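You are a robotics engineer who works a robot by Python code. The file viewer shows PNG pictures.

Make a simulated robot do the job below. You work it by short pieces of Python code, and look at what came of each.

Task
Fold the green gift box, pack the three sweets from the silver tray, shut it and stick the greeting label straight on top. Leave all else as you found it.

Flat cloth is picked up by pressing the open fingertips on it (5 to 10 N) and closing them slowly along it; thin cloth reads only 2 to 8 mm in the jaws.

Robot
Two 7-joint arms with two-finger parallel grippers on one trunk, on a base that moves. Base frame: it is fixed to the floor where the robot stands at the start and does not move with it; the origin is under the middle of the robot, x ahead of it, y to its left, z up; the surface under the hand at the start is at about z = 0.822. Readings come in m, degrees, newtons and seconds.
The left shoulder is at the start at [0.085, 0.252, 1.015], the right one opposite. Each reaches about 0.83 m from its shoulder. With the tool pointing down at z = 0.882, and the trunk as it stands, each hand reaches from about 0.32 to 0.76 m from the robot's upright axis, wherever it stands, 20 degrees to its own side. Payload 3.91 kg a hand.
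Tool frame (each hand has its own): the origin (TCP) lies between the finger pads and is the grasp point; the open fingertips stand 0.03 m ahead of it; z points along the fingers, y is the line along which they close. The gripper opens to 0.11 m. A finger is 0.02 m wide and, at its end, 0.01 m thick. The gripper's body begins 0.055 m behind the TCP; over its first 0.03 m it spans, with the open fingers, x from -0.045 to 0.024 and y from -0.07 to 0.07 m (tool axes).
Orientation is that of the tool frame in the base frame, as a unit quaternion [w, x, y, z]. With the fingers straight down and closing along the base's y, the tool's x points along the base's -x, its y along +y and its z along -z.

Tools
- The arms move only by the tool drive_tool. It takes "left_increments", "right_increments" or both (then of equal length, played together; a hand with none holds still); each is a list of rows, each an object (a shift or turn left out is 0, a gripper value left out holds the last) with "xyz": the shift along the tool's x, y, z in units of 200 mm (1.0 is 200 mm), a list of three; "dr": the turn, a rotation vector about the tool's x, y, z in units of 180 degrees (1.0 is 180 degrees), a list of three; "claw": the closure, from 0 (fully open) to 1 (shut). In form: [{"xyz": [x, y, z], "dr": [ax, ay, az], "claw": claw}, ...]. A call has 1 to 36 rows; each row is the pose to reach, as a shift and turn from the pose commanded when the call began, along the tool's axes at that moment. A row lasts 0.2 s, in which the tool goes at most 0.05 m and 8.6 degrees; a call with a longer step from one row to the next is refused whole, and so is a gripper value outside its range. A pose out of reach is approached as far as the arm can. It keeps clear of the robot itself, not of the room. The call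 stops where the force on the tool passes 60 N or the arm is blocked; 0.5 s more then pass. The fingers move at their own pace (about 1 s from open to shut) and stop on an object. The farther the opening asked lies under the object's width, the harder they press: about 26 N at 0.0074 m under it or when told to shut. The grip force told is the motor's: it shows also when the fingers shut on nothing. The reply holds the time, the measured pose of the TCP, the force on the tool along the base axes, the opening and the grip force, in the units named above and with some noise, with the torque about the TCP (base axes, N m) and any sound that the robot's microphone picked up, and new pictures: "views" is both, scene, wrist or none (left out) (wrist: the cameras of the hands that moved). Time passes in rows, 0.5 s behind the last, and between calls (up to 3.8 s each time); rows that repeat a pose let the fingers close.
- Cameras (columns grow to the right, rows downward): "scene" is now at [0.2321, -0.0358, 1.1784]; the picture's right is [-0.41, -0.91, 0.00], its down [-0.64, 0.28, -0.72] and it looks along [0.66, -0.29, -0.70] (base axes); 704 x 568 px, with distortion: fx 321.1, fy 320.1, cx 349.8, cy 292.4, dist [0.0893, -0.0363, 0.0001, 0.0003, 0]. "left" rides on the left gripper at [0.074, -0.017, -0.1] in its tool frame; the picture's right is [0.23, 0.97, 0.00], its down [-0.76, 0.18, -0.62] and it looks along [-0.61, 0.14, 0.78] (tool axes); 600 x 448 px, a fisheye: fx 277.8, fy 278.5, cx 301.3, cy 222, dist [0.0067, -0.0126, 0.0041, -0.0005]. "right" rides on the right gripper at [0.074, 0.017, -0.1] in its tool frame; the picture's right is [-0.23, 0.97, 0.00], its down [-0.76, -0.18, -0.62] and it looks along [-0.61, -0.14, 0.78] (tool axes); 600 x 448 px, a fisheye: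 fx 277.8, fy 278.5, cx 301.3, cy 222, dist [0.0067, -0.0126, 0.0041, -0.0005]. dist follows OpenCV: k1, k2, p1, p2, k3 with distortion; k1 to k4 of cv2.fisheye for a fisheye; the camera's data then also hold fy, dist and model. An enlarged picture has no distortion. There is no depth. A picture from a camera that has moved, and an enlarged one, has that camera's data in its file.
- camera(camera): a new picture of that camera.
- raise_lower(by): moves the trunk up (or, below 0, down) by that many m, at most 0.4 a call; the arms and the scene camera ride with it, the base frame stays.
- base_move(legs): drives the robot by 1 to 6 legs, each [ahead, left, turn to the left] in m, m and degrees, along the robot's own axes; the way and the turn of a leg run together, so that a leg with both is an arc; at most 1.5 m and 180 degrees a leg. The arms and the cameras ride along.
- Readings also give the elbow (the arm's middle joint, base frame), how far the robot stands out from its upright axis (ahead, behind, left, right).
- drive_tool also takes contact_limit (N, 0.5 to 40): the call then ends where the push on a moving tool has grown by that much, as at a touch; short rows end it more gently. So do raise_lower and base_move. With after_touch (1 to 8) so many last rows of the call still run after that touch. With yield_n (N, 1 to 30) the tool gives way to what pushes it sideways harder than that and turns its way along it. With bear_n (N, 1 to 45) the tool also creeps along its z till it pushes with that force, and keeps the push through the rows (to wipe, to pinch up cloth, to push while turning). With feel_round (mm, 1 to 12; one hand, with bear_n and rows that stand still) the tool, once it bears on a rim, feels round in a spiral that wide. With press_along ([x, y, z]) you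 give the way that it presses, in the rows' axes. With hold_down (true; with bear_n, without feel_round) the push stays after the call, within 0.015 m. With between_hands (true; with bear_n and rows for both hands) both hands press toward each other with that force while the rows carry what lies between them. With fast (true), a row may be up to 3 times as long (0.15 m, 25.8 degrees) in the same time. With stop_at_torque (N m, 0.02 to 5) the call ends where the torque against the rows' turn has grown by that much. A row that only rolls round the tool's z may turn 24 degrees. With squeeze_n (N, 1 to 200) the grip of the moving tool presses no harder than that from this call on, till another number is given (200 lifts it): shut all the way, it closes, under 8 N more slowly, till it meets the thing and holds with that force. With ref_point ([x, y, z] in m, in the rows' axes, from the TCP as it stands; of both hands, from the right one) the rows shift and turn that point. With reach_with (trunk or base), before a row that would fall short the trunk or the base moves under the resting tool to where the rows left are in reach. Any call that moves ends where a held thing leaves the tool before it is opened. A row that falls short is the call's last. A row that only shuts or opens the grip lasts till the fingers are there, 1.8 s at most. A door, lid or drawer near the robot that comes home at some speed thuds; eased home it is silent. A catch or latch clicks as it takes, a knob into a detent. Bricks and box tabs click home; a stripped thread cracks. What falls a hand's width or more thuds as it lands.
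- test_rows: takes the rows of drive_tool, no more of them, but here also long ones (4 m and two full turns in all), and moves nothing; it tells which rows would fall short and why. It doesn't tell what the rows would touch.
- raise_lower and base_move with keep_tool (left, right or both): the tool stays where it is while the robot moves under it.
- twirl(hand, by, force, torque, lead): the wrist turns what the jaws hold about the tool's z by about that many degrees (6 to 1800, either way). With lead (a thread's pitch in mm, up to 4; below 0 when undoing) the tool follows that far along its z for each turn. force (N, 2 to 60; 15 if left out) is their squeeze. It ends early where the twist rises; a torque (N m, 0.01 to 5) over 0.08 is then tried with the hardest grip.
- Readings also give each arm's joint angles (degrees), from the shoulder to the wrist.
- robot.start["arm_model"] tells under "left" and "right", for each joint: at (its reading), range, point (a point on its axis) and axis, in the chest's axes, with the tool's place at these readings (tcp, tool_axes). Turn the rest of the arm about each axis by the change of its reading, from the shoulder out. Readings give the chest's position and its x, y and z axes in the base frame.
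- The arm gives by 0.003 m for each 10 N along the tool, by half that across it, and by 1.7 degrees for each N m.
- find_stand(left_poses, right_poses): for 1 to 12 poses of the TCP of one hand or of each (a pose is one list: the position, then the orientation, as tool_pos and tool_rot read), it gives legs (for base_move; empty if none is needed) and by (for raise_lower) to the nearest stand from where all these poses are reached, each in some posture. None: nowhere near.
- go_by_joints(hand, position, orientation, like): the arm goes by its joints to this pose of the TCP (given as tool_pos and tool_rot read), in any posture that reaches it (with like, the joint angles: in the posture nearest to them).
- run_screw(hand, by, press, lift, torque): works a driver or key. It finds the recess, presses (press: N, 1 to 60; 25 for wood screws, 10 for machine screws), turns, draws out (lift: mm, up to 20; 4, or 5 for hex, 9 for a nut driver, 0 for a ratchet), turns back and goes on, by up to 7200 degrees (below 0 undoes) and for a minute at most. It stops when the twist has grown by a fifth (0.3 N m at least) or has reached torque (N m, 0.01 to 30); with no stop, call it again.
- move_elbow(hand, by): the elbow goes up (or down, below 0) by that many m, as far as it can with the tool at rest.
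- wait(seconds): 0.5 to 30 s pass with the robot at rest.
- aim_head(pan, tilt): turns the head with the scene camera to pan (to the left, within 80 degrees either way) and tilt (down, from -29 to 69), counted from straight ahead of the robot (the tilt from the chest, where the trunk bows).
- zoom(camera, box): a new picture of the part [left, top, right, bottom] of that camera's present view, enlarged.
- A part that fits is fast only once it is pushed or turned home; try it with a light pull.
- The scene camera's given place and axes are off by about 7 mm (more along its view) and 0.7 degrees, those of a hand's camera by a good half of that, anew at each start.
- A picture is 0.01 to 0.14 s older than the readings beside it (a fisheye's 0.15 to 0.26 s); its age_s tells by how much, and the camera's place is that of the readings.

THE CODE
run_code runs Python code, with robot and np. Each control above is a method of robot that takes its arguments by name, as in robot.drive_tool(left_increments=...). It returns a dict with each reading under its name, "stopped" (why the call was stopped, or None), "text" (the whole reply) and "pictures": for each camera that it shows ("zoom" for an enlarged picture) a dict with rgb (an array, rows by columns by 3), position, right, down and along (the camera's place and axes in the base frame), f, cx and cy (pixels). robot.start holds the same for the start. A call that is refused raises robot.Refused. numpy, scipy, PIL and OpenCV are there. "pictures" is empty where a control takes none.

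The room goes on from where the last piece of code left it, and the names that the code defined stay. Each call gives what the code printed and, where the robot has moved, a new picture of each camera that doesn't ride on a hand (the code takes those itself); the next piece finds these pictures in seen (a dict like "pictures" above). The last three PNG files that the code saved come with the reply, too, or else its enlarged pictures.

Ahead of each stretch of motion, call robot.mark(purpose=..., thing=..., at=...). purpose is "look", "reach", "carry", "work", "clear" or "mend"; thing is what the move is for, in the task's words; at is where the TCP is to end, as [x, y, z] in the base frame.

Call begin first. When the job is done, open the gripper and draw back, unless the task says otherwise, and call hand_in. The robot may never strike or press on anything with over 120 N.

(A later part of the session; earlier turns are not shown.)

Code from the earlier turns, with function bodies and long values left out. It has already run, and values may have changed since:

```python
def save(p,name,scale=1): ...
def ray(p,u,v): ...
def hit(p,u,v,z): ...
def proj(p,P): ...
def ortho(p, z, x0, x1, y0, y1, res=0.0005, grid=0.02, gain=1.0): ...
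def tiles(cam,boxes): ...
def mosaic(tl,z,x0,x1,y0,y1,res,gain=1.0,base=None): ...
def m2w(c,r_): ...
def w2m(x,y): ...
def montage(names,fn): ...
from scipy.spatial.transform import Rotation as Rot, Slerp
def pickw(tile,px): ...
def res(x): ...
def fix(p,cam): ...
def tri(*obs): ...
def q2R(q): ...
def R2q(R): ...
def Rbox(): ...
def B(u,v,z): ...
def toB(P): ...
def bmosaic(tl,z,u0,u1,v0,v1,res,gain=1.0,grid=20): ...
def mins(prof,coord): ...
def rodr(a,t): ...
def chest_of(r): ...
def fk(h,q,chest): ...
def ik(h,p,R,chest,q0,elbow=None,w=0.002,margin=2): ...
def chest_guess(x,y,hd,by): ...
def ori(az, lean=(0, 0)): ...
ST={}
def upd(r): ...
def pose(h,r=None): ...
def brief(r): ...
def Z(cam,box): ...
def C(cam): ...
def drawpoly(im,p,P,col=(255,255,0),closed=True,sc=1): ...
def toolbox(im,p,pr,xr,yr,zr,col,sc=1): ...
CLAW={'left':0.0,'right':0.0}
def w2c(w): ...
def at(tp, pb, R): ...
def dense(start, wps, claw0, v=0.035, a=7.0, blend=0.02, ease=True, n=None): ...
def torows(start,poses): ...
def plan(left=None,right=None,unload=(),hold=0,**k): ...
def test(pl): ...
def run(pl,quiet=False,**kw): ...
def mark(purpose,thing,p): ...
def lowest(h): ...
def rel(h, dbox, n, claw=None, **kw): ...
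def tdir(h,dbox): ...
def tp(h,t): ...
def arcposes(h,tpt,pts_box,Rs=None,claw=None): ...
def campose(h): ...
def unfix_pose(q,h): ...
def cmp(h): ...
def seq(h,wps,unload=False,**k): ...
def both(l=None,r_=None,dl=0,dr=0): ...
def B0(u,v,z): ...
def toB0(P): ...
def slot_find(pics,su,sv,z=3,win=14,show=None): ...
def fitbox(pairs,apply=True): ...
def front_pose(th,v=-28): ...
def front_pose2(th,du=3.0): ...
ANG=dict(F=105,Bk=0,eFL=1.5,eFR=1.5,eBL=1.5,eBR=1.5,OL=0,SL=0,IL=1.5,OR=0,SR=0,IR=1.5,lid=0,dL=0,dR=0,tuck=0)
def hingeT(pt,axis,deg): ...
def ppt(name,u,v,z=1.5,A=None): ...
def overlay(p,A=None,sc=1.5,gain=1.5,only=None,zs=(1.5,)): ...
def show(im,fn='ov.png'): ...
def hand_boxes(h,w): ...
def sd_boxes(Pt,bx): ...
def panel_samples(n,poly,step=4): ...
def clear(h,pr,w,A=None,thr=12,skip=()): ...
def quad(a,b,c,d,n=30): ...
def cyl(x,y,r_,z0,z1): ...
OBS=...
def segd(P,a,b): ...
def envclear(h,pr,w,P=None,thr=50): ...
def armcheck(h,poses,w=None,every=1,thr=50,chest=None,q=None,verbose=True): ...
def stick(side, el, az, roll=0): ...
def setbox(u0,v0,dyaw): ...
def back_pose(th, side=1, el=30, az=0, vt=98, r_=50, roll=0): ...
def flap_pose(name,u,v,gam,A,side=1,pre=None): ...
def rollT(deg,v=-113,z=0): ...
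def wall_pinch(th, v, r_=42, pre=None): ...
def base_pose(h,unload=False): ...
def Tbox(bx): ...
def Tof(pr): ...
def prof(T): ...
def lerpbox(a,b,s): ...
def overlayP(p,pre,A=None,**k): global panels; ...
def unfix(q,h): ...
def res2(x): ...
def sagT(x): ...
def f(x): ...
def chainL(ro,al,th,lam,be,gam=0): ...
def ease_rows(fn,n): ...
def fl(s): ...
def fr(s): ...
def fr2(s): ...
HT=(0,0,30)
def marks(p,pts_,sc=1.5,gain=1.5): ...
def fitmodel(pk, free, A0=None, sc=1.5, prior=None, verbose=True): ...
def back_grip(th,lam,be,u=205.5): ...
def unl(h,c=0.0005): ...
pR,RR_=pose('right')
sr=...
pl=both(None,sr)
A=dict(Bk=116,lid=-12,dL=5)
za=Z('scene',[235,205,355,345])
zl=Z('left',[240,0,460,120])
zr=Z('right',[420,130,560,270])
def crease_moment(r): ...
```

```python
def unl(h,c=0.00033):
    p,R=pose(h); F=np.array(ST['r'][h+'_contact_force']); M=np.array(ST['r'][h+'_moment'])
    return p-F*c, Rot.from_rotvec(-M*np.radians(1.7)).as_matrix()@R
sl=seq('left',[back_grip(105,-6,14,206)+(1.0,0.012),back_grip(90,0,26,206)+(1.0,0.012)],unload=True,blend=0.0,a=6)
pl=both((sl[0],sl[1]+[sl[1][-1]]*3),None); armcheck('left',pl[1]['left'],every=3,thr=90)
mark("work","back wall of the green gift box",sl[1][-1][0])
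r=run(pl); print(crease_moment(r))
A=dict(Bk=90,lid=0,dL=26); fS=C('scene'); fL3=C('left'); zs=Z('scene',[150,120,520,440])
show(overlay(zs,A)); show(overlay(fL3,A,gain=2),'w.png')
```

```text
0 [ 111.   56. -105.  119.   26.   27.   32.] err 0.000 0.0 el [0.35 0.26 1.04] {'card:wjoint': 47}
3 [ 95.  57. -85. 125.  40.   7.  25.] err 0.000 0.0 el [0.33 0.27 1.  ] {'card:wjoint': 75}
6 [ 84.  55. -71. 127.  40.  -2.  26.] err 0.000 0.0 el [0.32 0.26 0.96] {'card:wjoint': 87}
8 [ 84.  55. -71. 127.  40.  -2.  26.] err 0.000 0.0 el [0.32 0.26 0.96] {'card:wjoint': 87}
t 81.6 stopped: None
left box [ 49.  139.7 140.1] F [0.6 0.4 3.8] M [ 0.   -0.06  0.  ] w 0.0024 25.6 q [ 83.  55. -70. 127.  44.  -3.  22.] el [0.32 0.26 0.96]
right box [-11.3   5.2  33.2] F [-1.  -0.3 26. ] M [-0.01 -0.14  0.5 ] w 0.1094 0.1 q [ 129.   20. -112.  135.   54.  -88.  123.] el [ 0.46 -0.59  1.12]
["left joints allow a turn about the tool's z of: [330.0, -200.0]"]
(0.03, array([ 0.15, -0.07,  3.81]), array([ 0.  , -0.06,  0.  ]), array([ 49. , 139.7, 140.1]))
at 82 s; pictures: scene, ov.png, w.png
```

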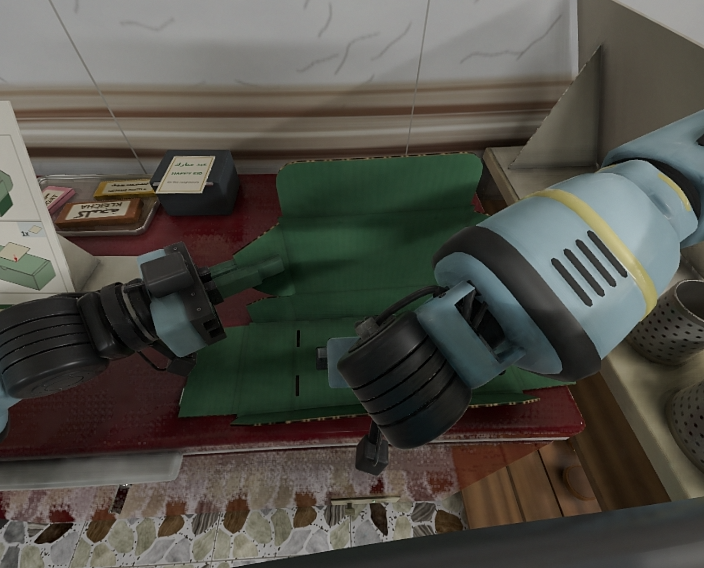

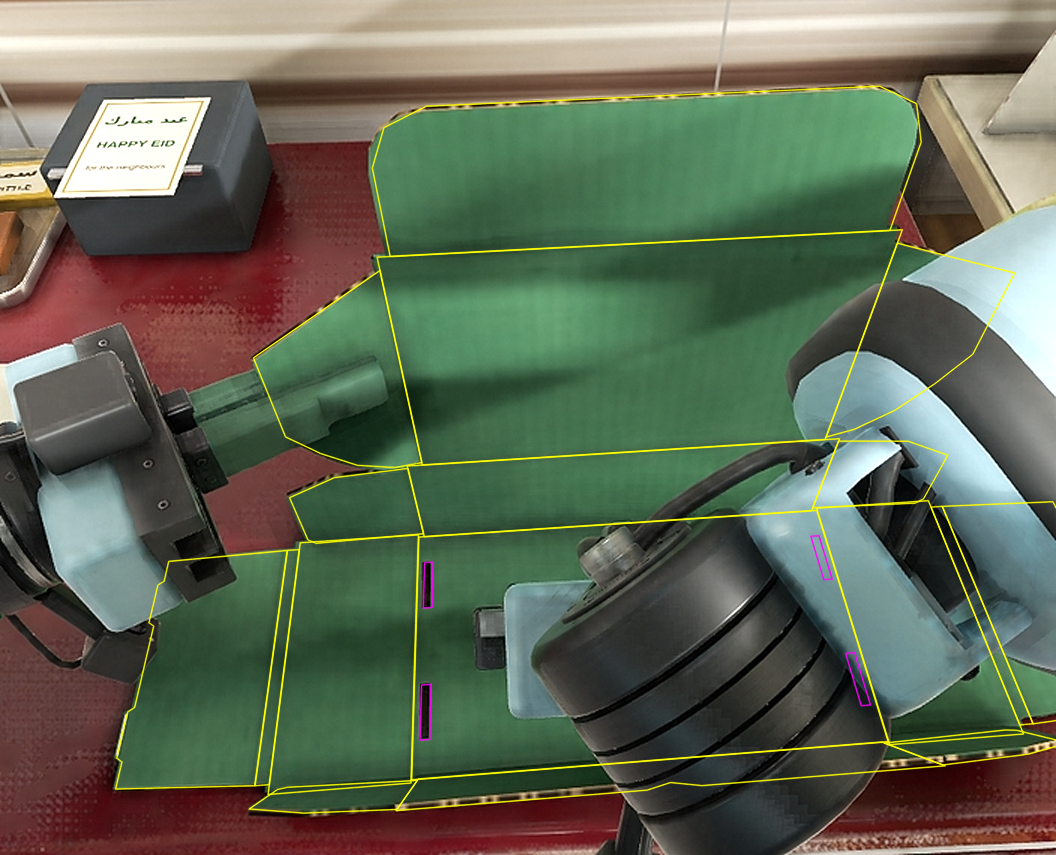

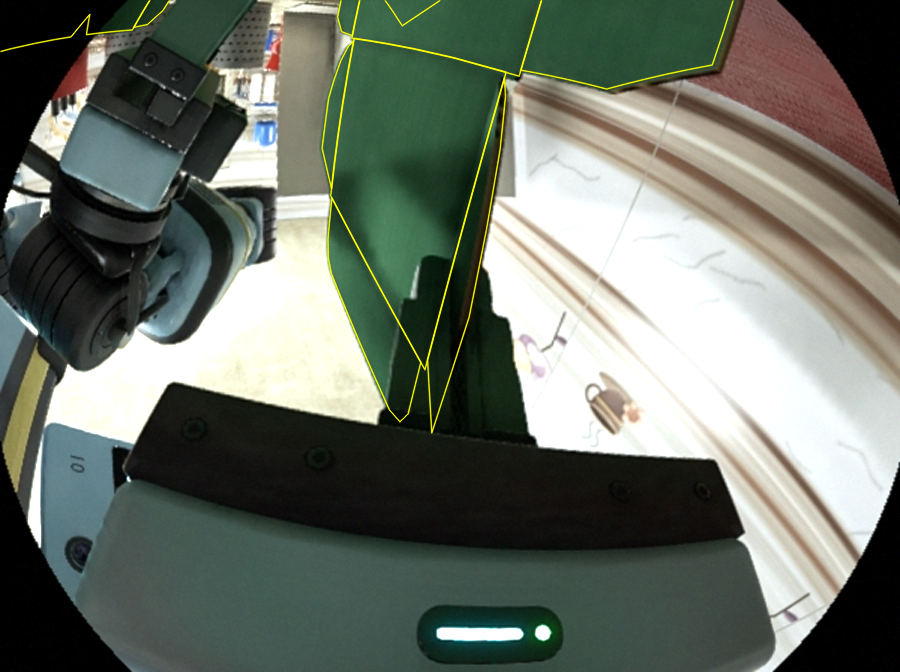

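```python
for s_ in (2,2,3,3):
    r=upd(robot.wait(seconds=s_)); print(r['time_s'],crease_moment(r))
```

```text
83.6 (0.066, array([ 0.37, -0.06,  3.66]), array([-0.04, -0.05, -0.01]), array([ 49. , 139.7, 140.1]))
85.6 (0.014, array([ 0.29, -0.22,  3.7 ]), array([-0.07, -0.09, -0.04]), array([ 49. , 139.7, 140.1]))
88.6 (0.022, array([ 0.24, -0.05,  3.5 ]), array([-0.09, -0.07, -0.04]), array([ 49. , 139.7, 140.1]))
91.6 (0.105, array([ 0.79, -0.21,  3.76]), array([-0.04, -0.07, -0.03]), array([ 49. , 139.6, 140.1]))
at 92 s; pictures: scene
```

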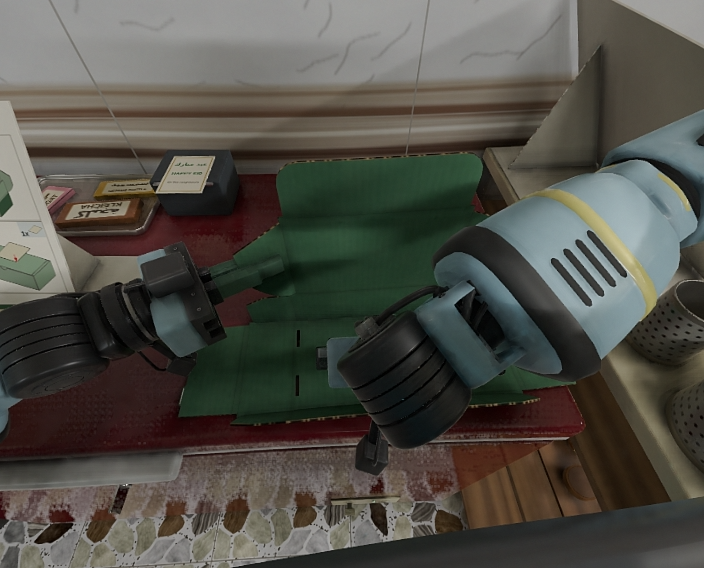

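```python
mark("clear","left flap of the green gift box's lid",pose('left')[0])
p,R=pose('left')
r=run(({'left':(p,R)},{'left':[(p,R,w2c(40)),(p,R,w2c(90)),(p,R,w2c(90))]})); print(crease_moment(r))
A=dict(Bk=80,lid=0,dL=5); fS=C('scene'); fL3=C('left'); zs=Z('scene',[150,100,520,440])
show(overlay(zs,A)); show(overlay(fL3,A,gain=2),'w.png')
```

```text
t 94.8 stopped: None
left box [ 50.2 138.9 139.4] F [0.3 0.6 0.3] M [ 0.   -0.01 -0.05] w 0.0897 0.4 q [ 83.  55. -70. 127.  44.  -4.  22.] el [0.31 0.26 0.96]
right box [-11.2   5.2  33.2] F [-2.5 -0.  25.1] M [-0.07 -0.1   0.43] w 0.1094 0.1 q [ 129.   20. -112.  135.   54.  -88.  123.] el [ 0.46 -0.58  1.12]
["left joints allow a turn about the tool's z of: [330.0, -200.0]"]
(0.022, array([ 0.29,  0.06, -0.47]), array([ 0.  , -0.01, -0.05]), array([ 50.2, 138.9, 139.4]))
at 95 s; pictures: scene, ov.png, w.png
```

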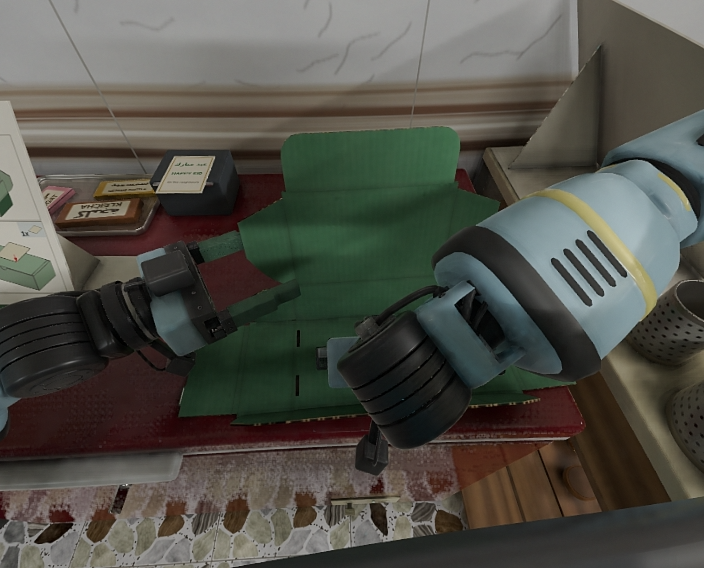

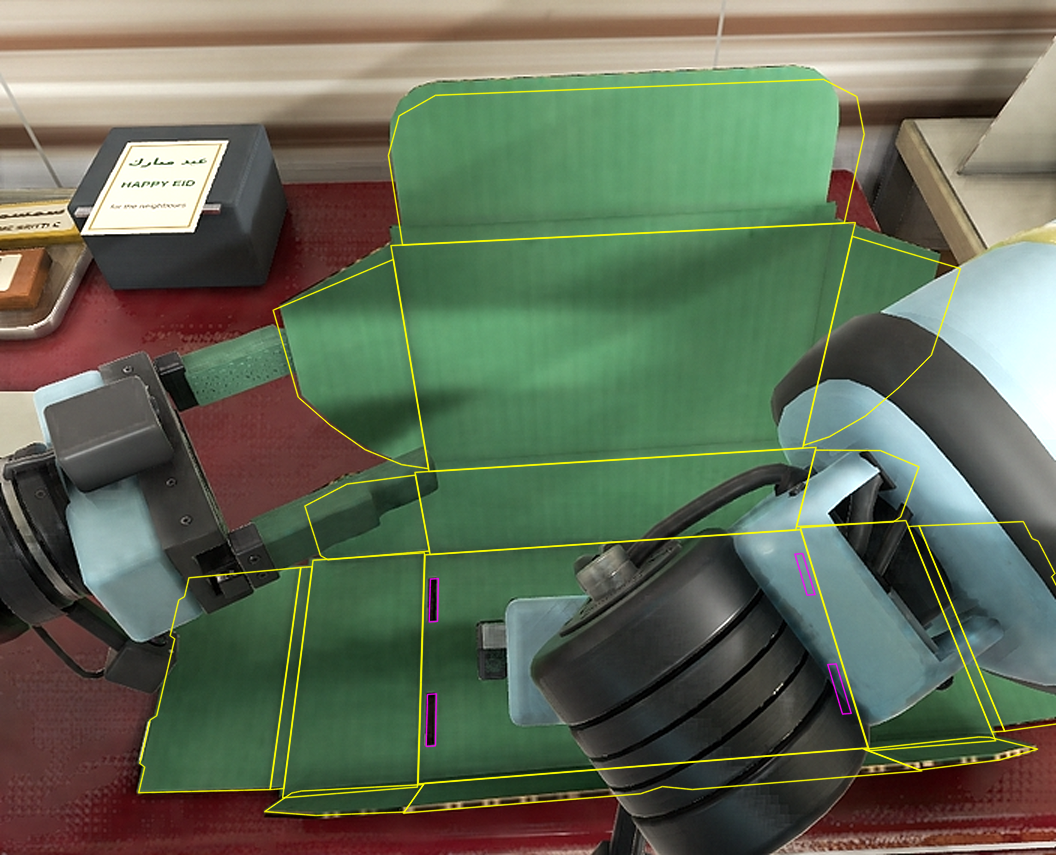

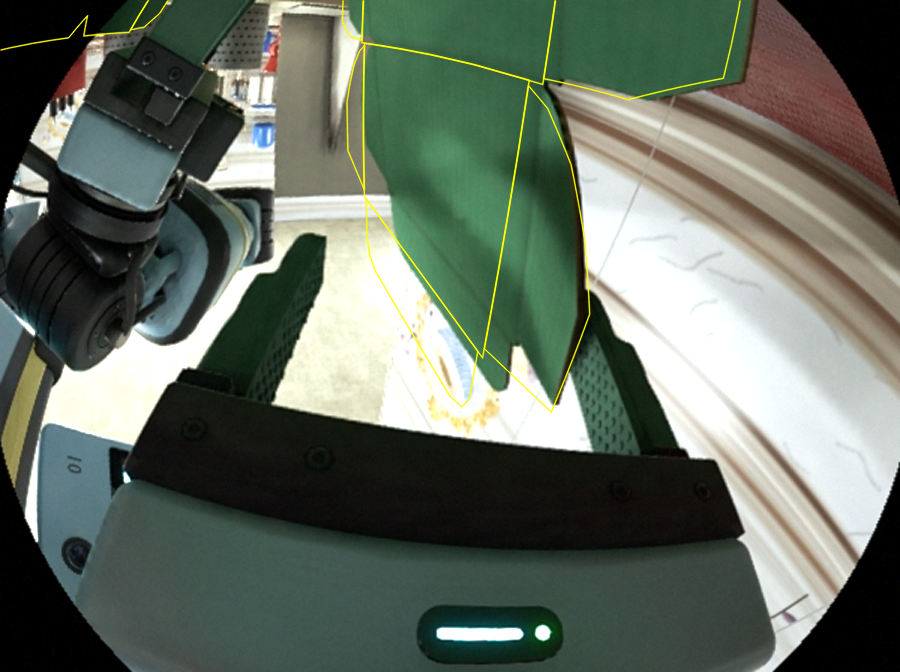

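```python
p,R=pose('left'); tgt=p-R[:,2]*0.04+Rbox()@np.array([0.012,0,0.004])
pl=plan(left=[(tgt,R,w2c(100))],v=0.015); armcheck('left',pl[1]['left'],every=9,thr=90)
mark("clear","left flap of the green gift box's lid",tgt)
r=run(pl)
fS=C('scene'); fL3=C('left'); zs=Z('scene',[150,100,520,440])
A=dict(Bk=68,lid=0,dL=10)
show(overlay(zs,A)); show(overlay(fL3,A,gain=2),'w.png')
```

```text
0 [ 83.  56. -71. 127.  44.  -3.  23.] err 0.000 0.0 el [0.31 0.27 0.97] {'card:wjoint': 87}
3 [ 90.  63. -78. 128.  45.   3.  25.] err 0.000 0.0 el [0.3  0.29 1.  ] {'card:wjoint': 84}
t 96.4 stopped: None
left box [ 45.9 175.  139.5] F [-0.2  0.2  0.7] M [ 0.05 -0.01 -0.01] w 0.0997 0.1 q [ 90.  62. -79. 127.  45.   4.  24.] el [0.3  0.29 1.  ]
right box [-11.2   5.2  33.2] F [-2.  -0.5 25.8] M [-0.05 -0.15  0.42] w 0.1094 0.1 q [ 129.   20. -112.  135.   54.  -88.  123.] el [ 0.46 -0.58  1.12]
["left joints allow a turn about the tool's z of: [320.0, -180.0]"]
at 96 s; pictures: scene, ov.png, w.png
```

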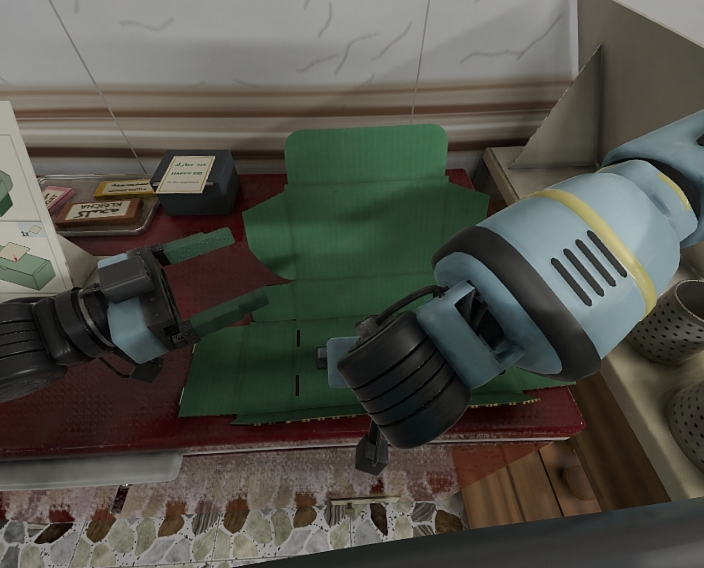

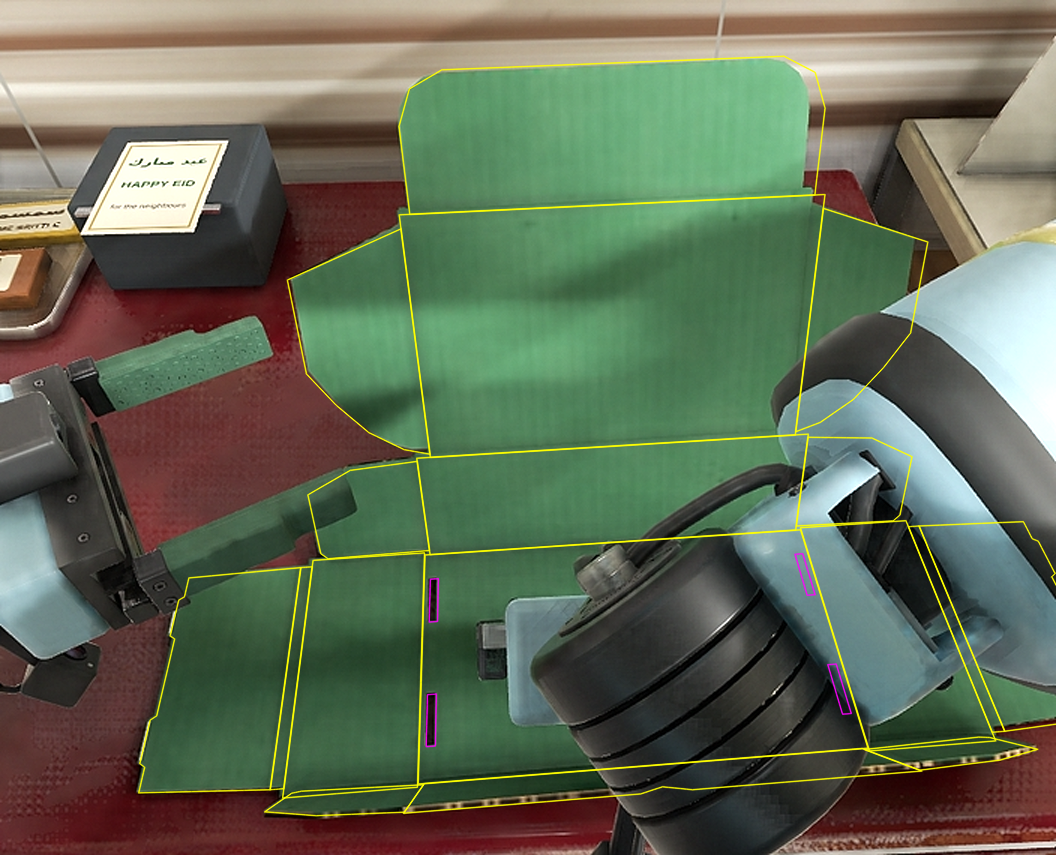

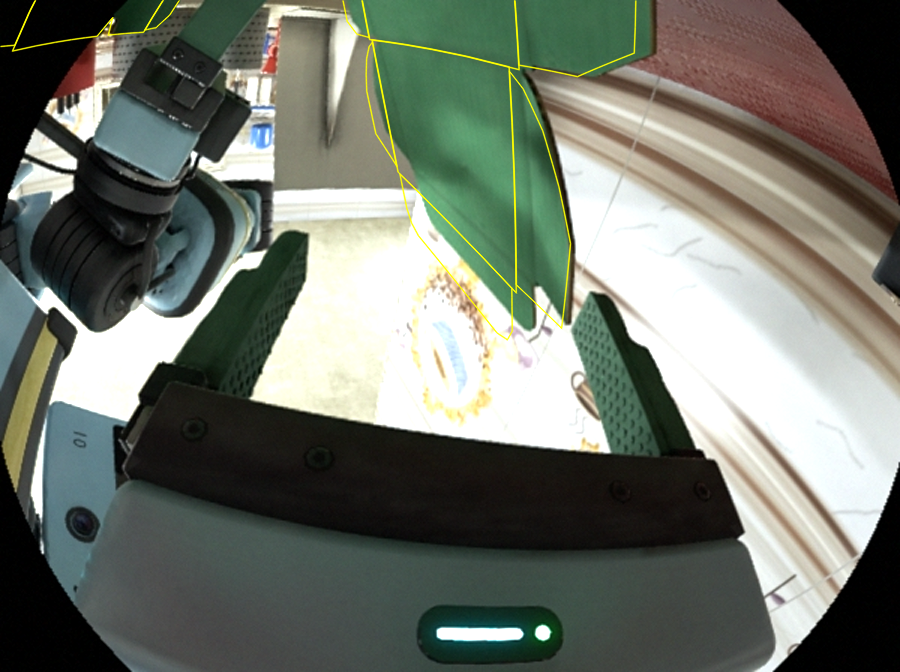

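```python
pk=[(zs,'lid',(264,104,3),(399,209)),(zs,'lid',(264,-104,3),(810,188)),(zs,'dL',(237,158.5,3),(291,281)),(zs,'Bk',(132,110.7,3),(418,456)),(zs,'eBL',(127.5,147,3),(352,466)),
    (fL3,'lid',(264,104,3),(533,287)),(fL3,'dL',(237,158.5,3),(566,325)),(fL3,'eBL',(114,172.5,3),(651,55)),(fL3,'eBL',(127.5,147,3),(590,77))]
d,T=fitmodel(pk,['Bk','lid','dL'],dict(Bk=67,lid=-4,dL=20))
An=dict(Bk=d['Bk'],lid=d['lid'],dL=d['dL'])
p,R=pose('left'); g90=back_grip(90,0,26,206)
w1=p+Rbox()@np.array([0.024,-0.006,-0.003]); w2=g90[0]+Rbox()@np.array([0.030,-0.006,-0.002])
sl=seq('left',[(w1,R,w2c(104),0.015),(w2,g90[1],None,0.015),(g90[0],g90[1],w2c(50),0.012)],blend=0.006)
pl=both((sl[0],sl[1]+[g90+(w2c(20),),g90+(1.0,),g90+(1.0,)]),None); test(pl); armcheck('left',pl[1]['left'],every=2,thr=90)
for i,x in enumerate(pl[1]['left']): print(i,round(110*(1-x[2])),toB(x[0]).round(0),clear('left',x,max(3,110*(1-x[2])),An,thr=15))
```

```text
{'Bk': 60.2, 'lid': 5.4, 'dL': 18.2} max res mm 6.9
11 rows: every row is in reach
0 [ 91.  61. -80. 126.  45.   5.  24.] err 0.000 0.0 el [0.3  0.28 1.  ] {'card:wjoint': 74}
2 [ 93.  57. -80. 122.  45.   4.  25.] err 0.000 0.0 el [0.33 0.27 0.99] {'card:wjoint': 61}
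4 [ 89.  53. -76. 121.  44.   0.  24.] err 0.000 0.0 el [0.34 0.25 0.97] {'card:wjoint': 69}
6 [ 84.  55. -72. 126.  43.  -2.  23.] err 0.000 0.0 el [0.32 0.26 0.96] {'card:wjoint': 84}
8 [ 83.  55. -71. 127.  43.  -3.  23.] err 0.000 0.0 el [0.32 0.26 0.96] {'card:wjoint': 87}
10 [ 83.  55. -71. 127.  43.  -3.  23.] err 0.000 0.0 el [0.32 0.26 0.96] {'card:wjoint': 87}
0 101 [ 53. 173. 139.] {'dL:f+': 11.9}
1 104 [ 68. 169. 137.] {'dL:f+': 10.6}
2 104 [ 73. 157. 137.] {'dL:f+': 8.0}
3 104 [ 77. 142. 138.] {'dL:f+': 4.7}
4 96 [ 75. 134. 139.] {'dL:F+': -3.8}
5 75 [ 63. 136. 140.] {'dL:F+': 0.1}
6 57 [ 53. 138. 140.] {}
7 50 [ 49. 139. 140.] {}
8 20 [ 49. 139. 141.] {}
9 0 [ 49. 139. 141.] {}
10 0 [ 49. 139. 141.] {}
at 96 s; pictures: scene
```

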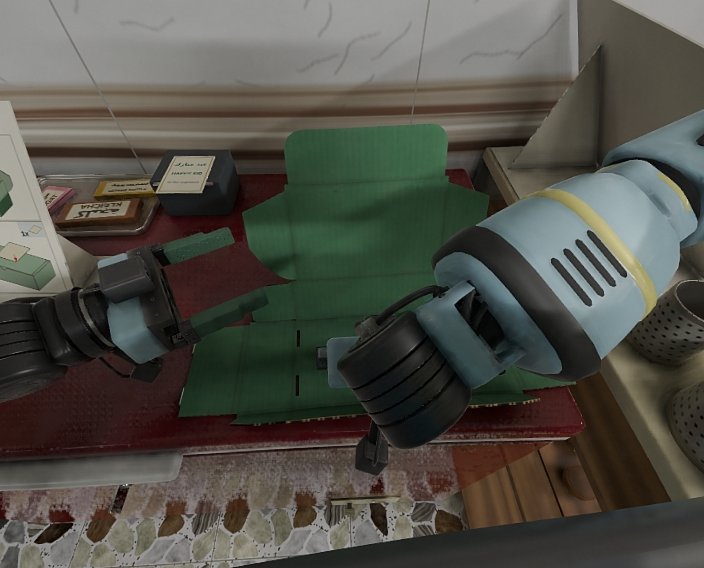

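```python
zl=Z('left',[290,0,450,130]); za=Z('scene',[225,175,345,335]); zb_=Z('scene',[400,110,510,240])
A=dict(Bk=64,lid=0,dL=18)
show(overlay(zl,A,gain=2.2,zs=(3,)),'a.png'); show(overlay(za,A,zs=(3,)),'b.png'); show(overlay(zb_,A,zs=(3,)),'c.png')
```

```text
at 96 s; pictures: a.png, b.png, c.png
```

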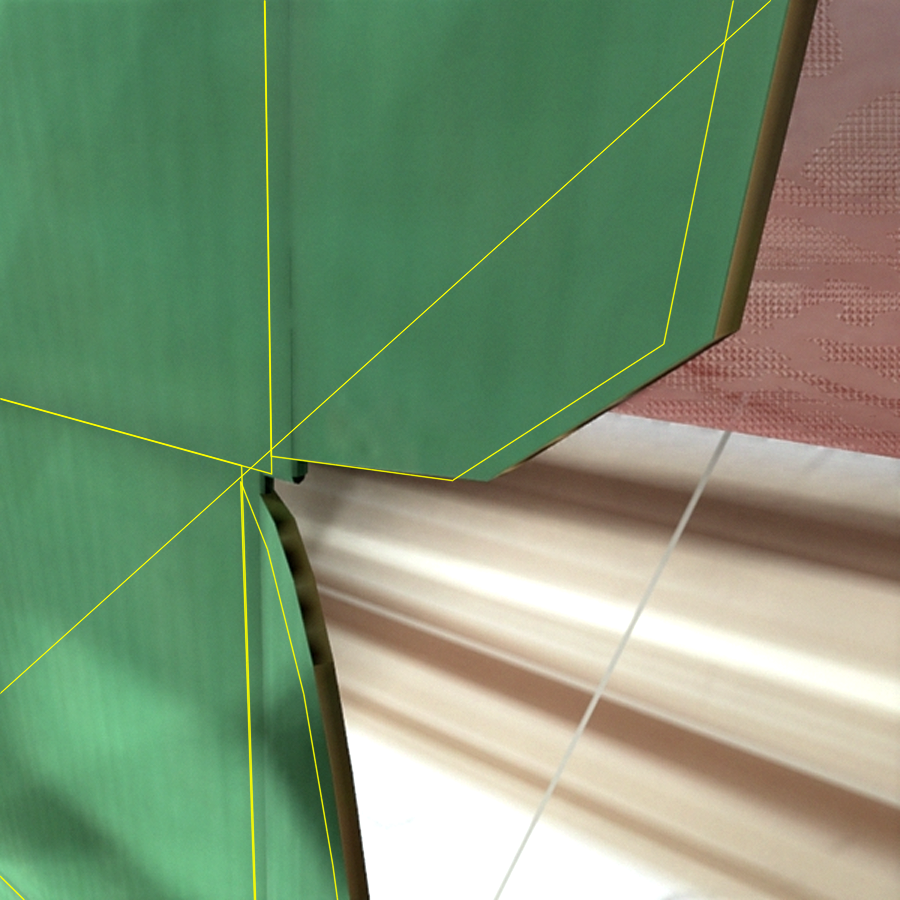

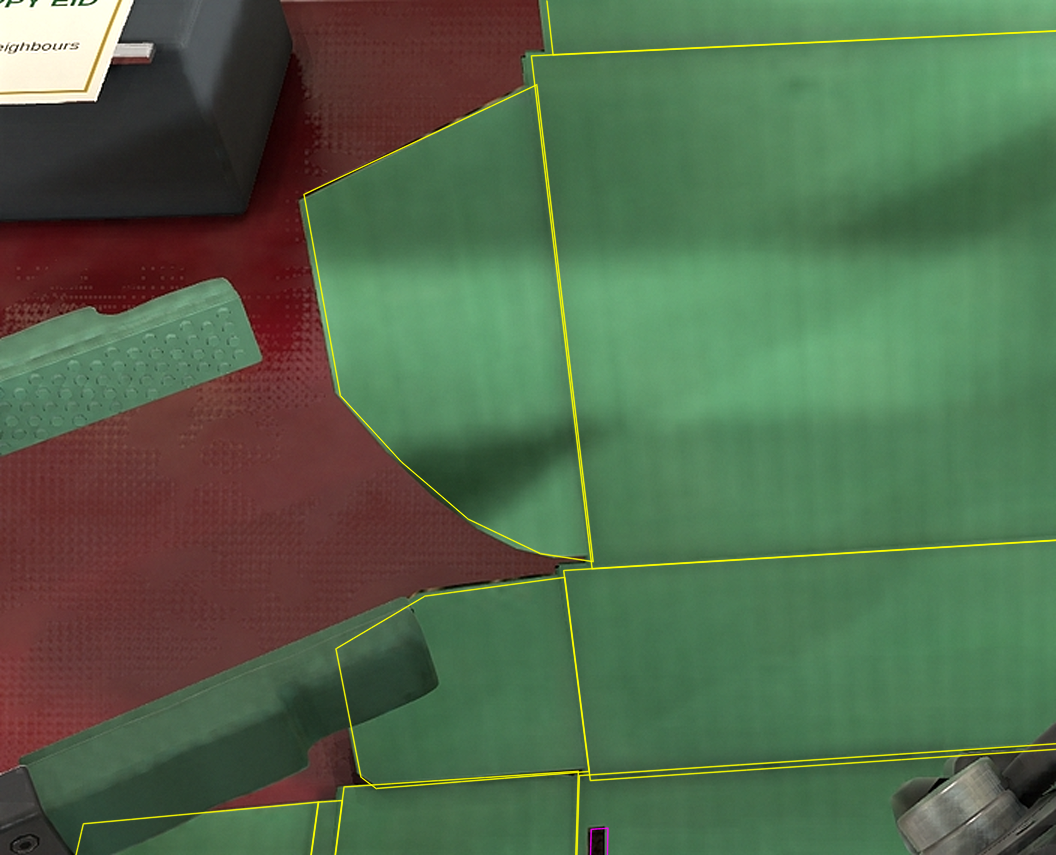

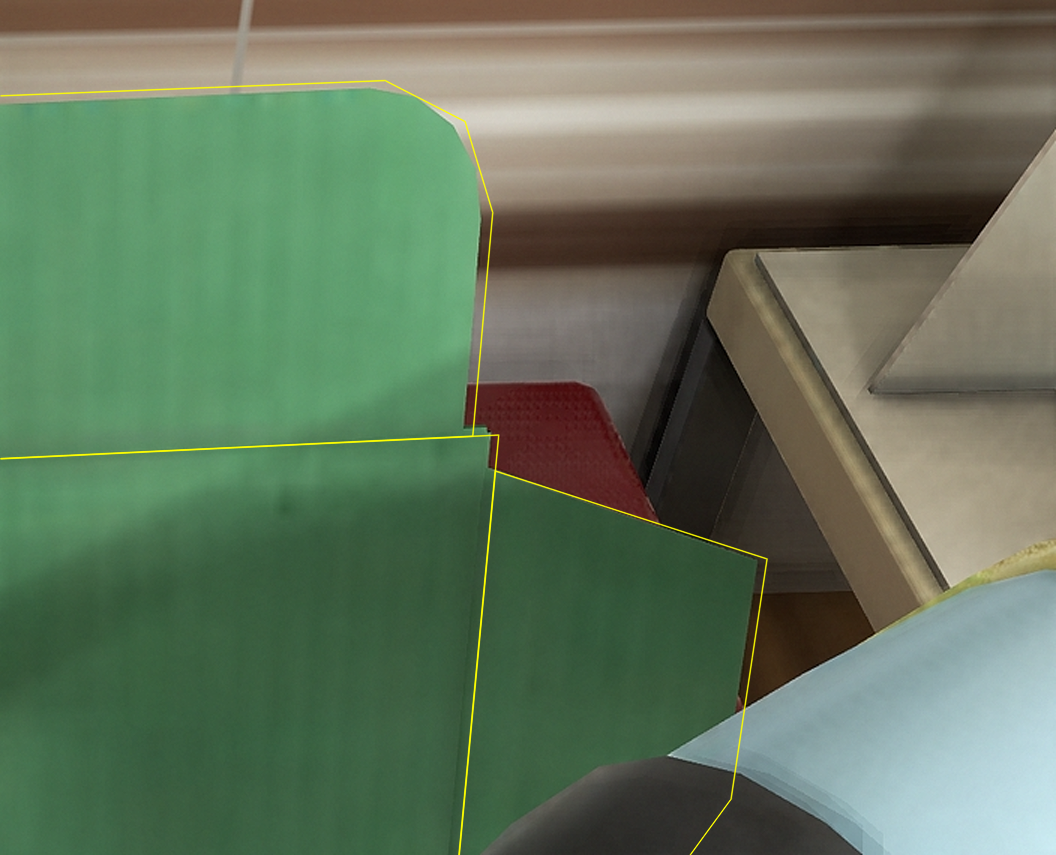

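```python
import inspect
names=['B','toB','Rbox','setbox','ori','at','pose','tp','lowest','unl','upd','brief','seq','both','plan','test','run','rel','tdir','arcposes','ease_rows','mark','armcheck','envclear','clear','panels','ppt','hingeT','rollT','C','Z','overlay','fitmodel','fitbox','show','save','w2c','hit','proj','tri','ray','ortho','marks','overlayP','ik','fk','chest_of','chest_guess','wall_pinch','flap_pose','back_grip','stick','Tbox','Tof','prof','lerpbox','bmosaic','slot_find']
ANG['Bk']=63; ANG['dL']=18
ps=C('scene'); save(ps,'s.png',1.5)
pl_=C('left'); save(pl_,'l.png',1.5)
pr_=C('right'); save(pr_,'r.png',1.5)
```

```text
at 96 s; pictures: s.png, l.png, r.png
```

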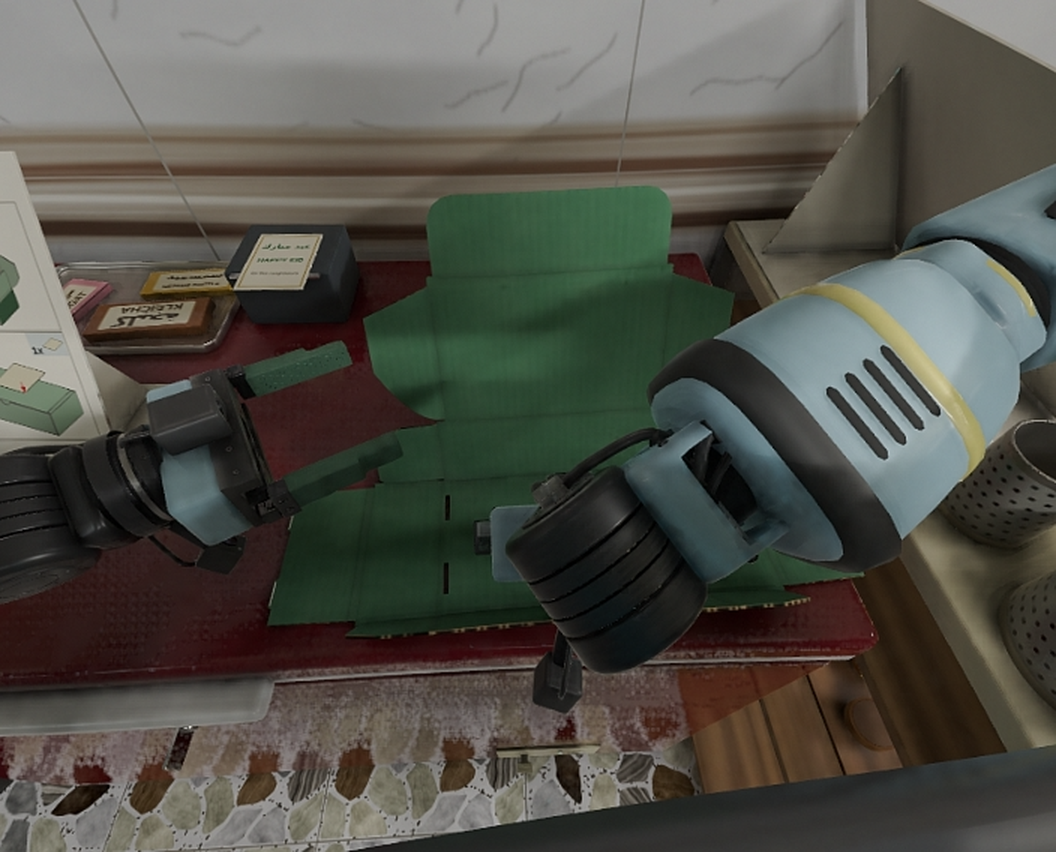

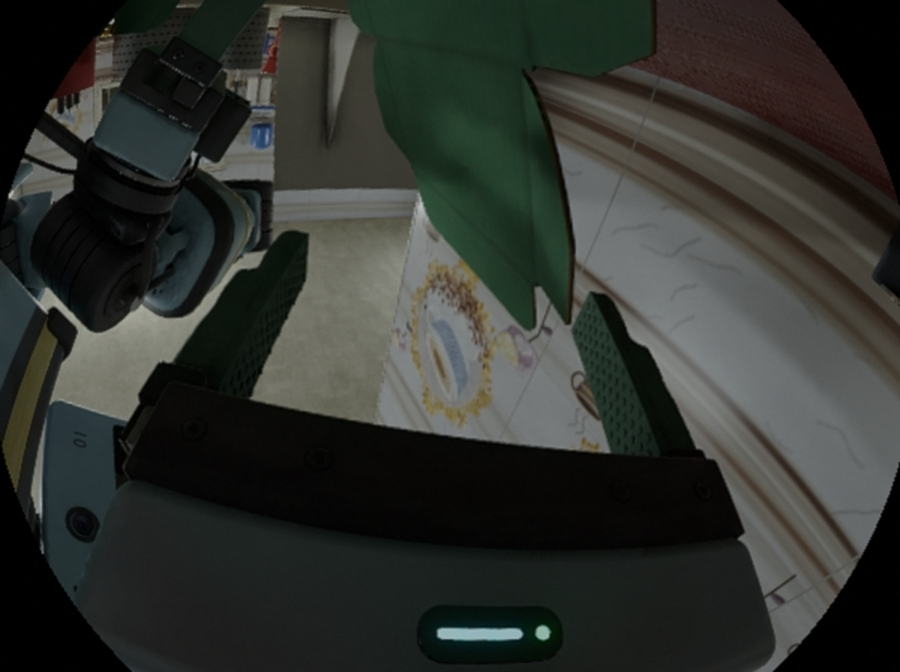

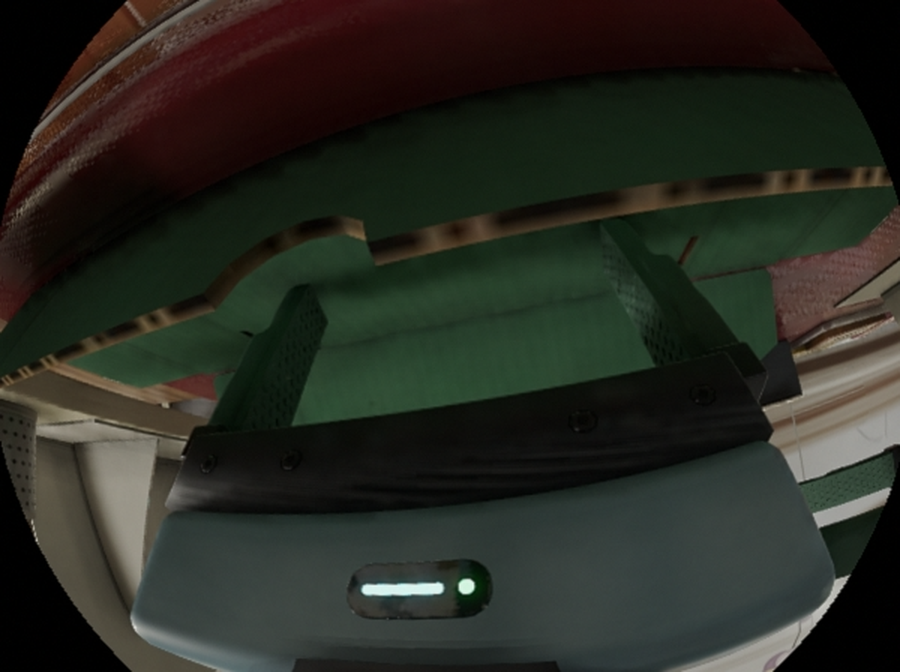

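```python
print({k:(v.shape,v.min(0).round(2),v.max(0).round(2)) for k,v in OBS.items()})
print(Rbox().T@pose('left')[1]); print(CLAW)
for h in ('left','right'): print([j['range'] for j in robot.start['arm_model'][h]['joints']] if 'joints' in robot.start['arm_model'][h] else robot.start['arm_model'][h].keys())
z=Z('scene',[150,210,290,350]); im=np.clip(z['rgb']*2.0,0,255).astype(np.uint8); show(im,'a.png')
z=Z('left',[130,130,250,250]); im=np.clip(z['rgb']*2.5,0,255).astype(np.uint8); show(im,'b.png')
show(overlay(ps),'c.png')
```

```text
{'card': ((2000, 3), array([0.53, 0.02, 0.82]), array([0.77, 0.47, 1.09])), 'card2': ((1825, 3), array([ 0.5 , -0.88,  0.85]), array([ 0.95, -0.64,  1.11])), 'table2': ((1600, 3), array([ 0.1 , -0.9 ,  0.85]), array([ 0.94, -0.57,  0.85])), 'cups': ((576, 3), array([ 0.09, -1.  ,  0.85]), array([ 0.48, -0.62,  0.98])), 'disp': ((364, 3), array([ 0.8 , -0.11,  0.83]), array([0.96, 0.02, 0.89])), 'wall': ((2500, 3), array([ 0.91, -0.6 ,  0.82]), array([1.02, 0.5 , 1.4 ]))}
[[-0.0066  0.8942  0.4476]
 [ 0.0055  0.4477 -0.8942]
 [-1.     -0.0035 -0.0079]]
{'left': 0.09090909090909094, 'right': 0.0}
dict_keys(['at', 'range', 'point', 'axis', 'slides', 'tcp', 'tool_axes'])
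dict_keys(['at', 'range', 'point', 'axis', 'slides', 'tcp', 'tool_axes'])
at 96 s; pictures: a.png, b.png, c.png
```

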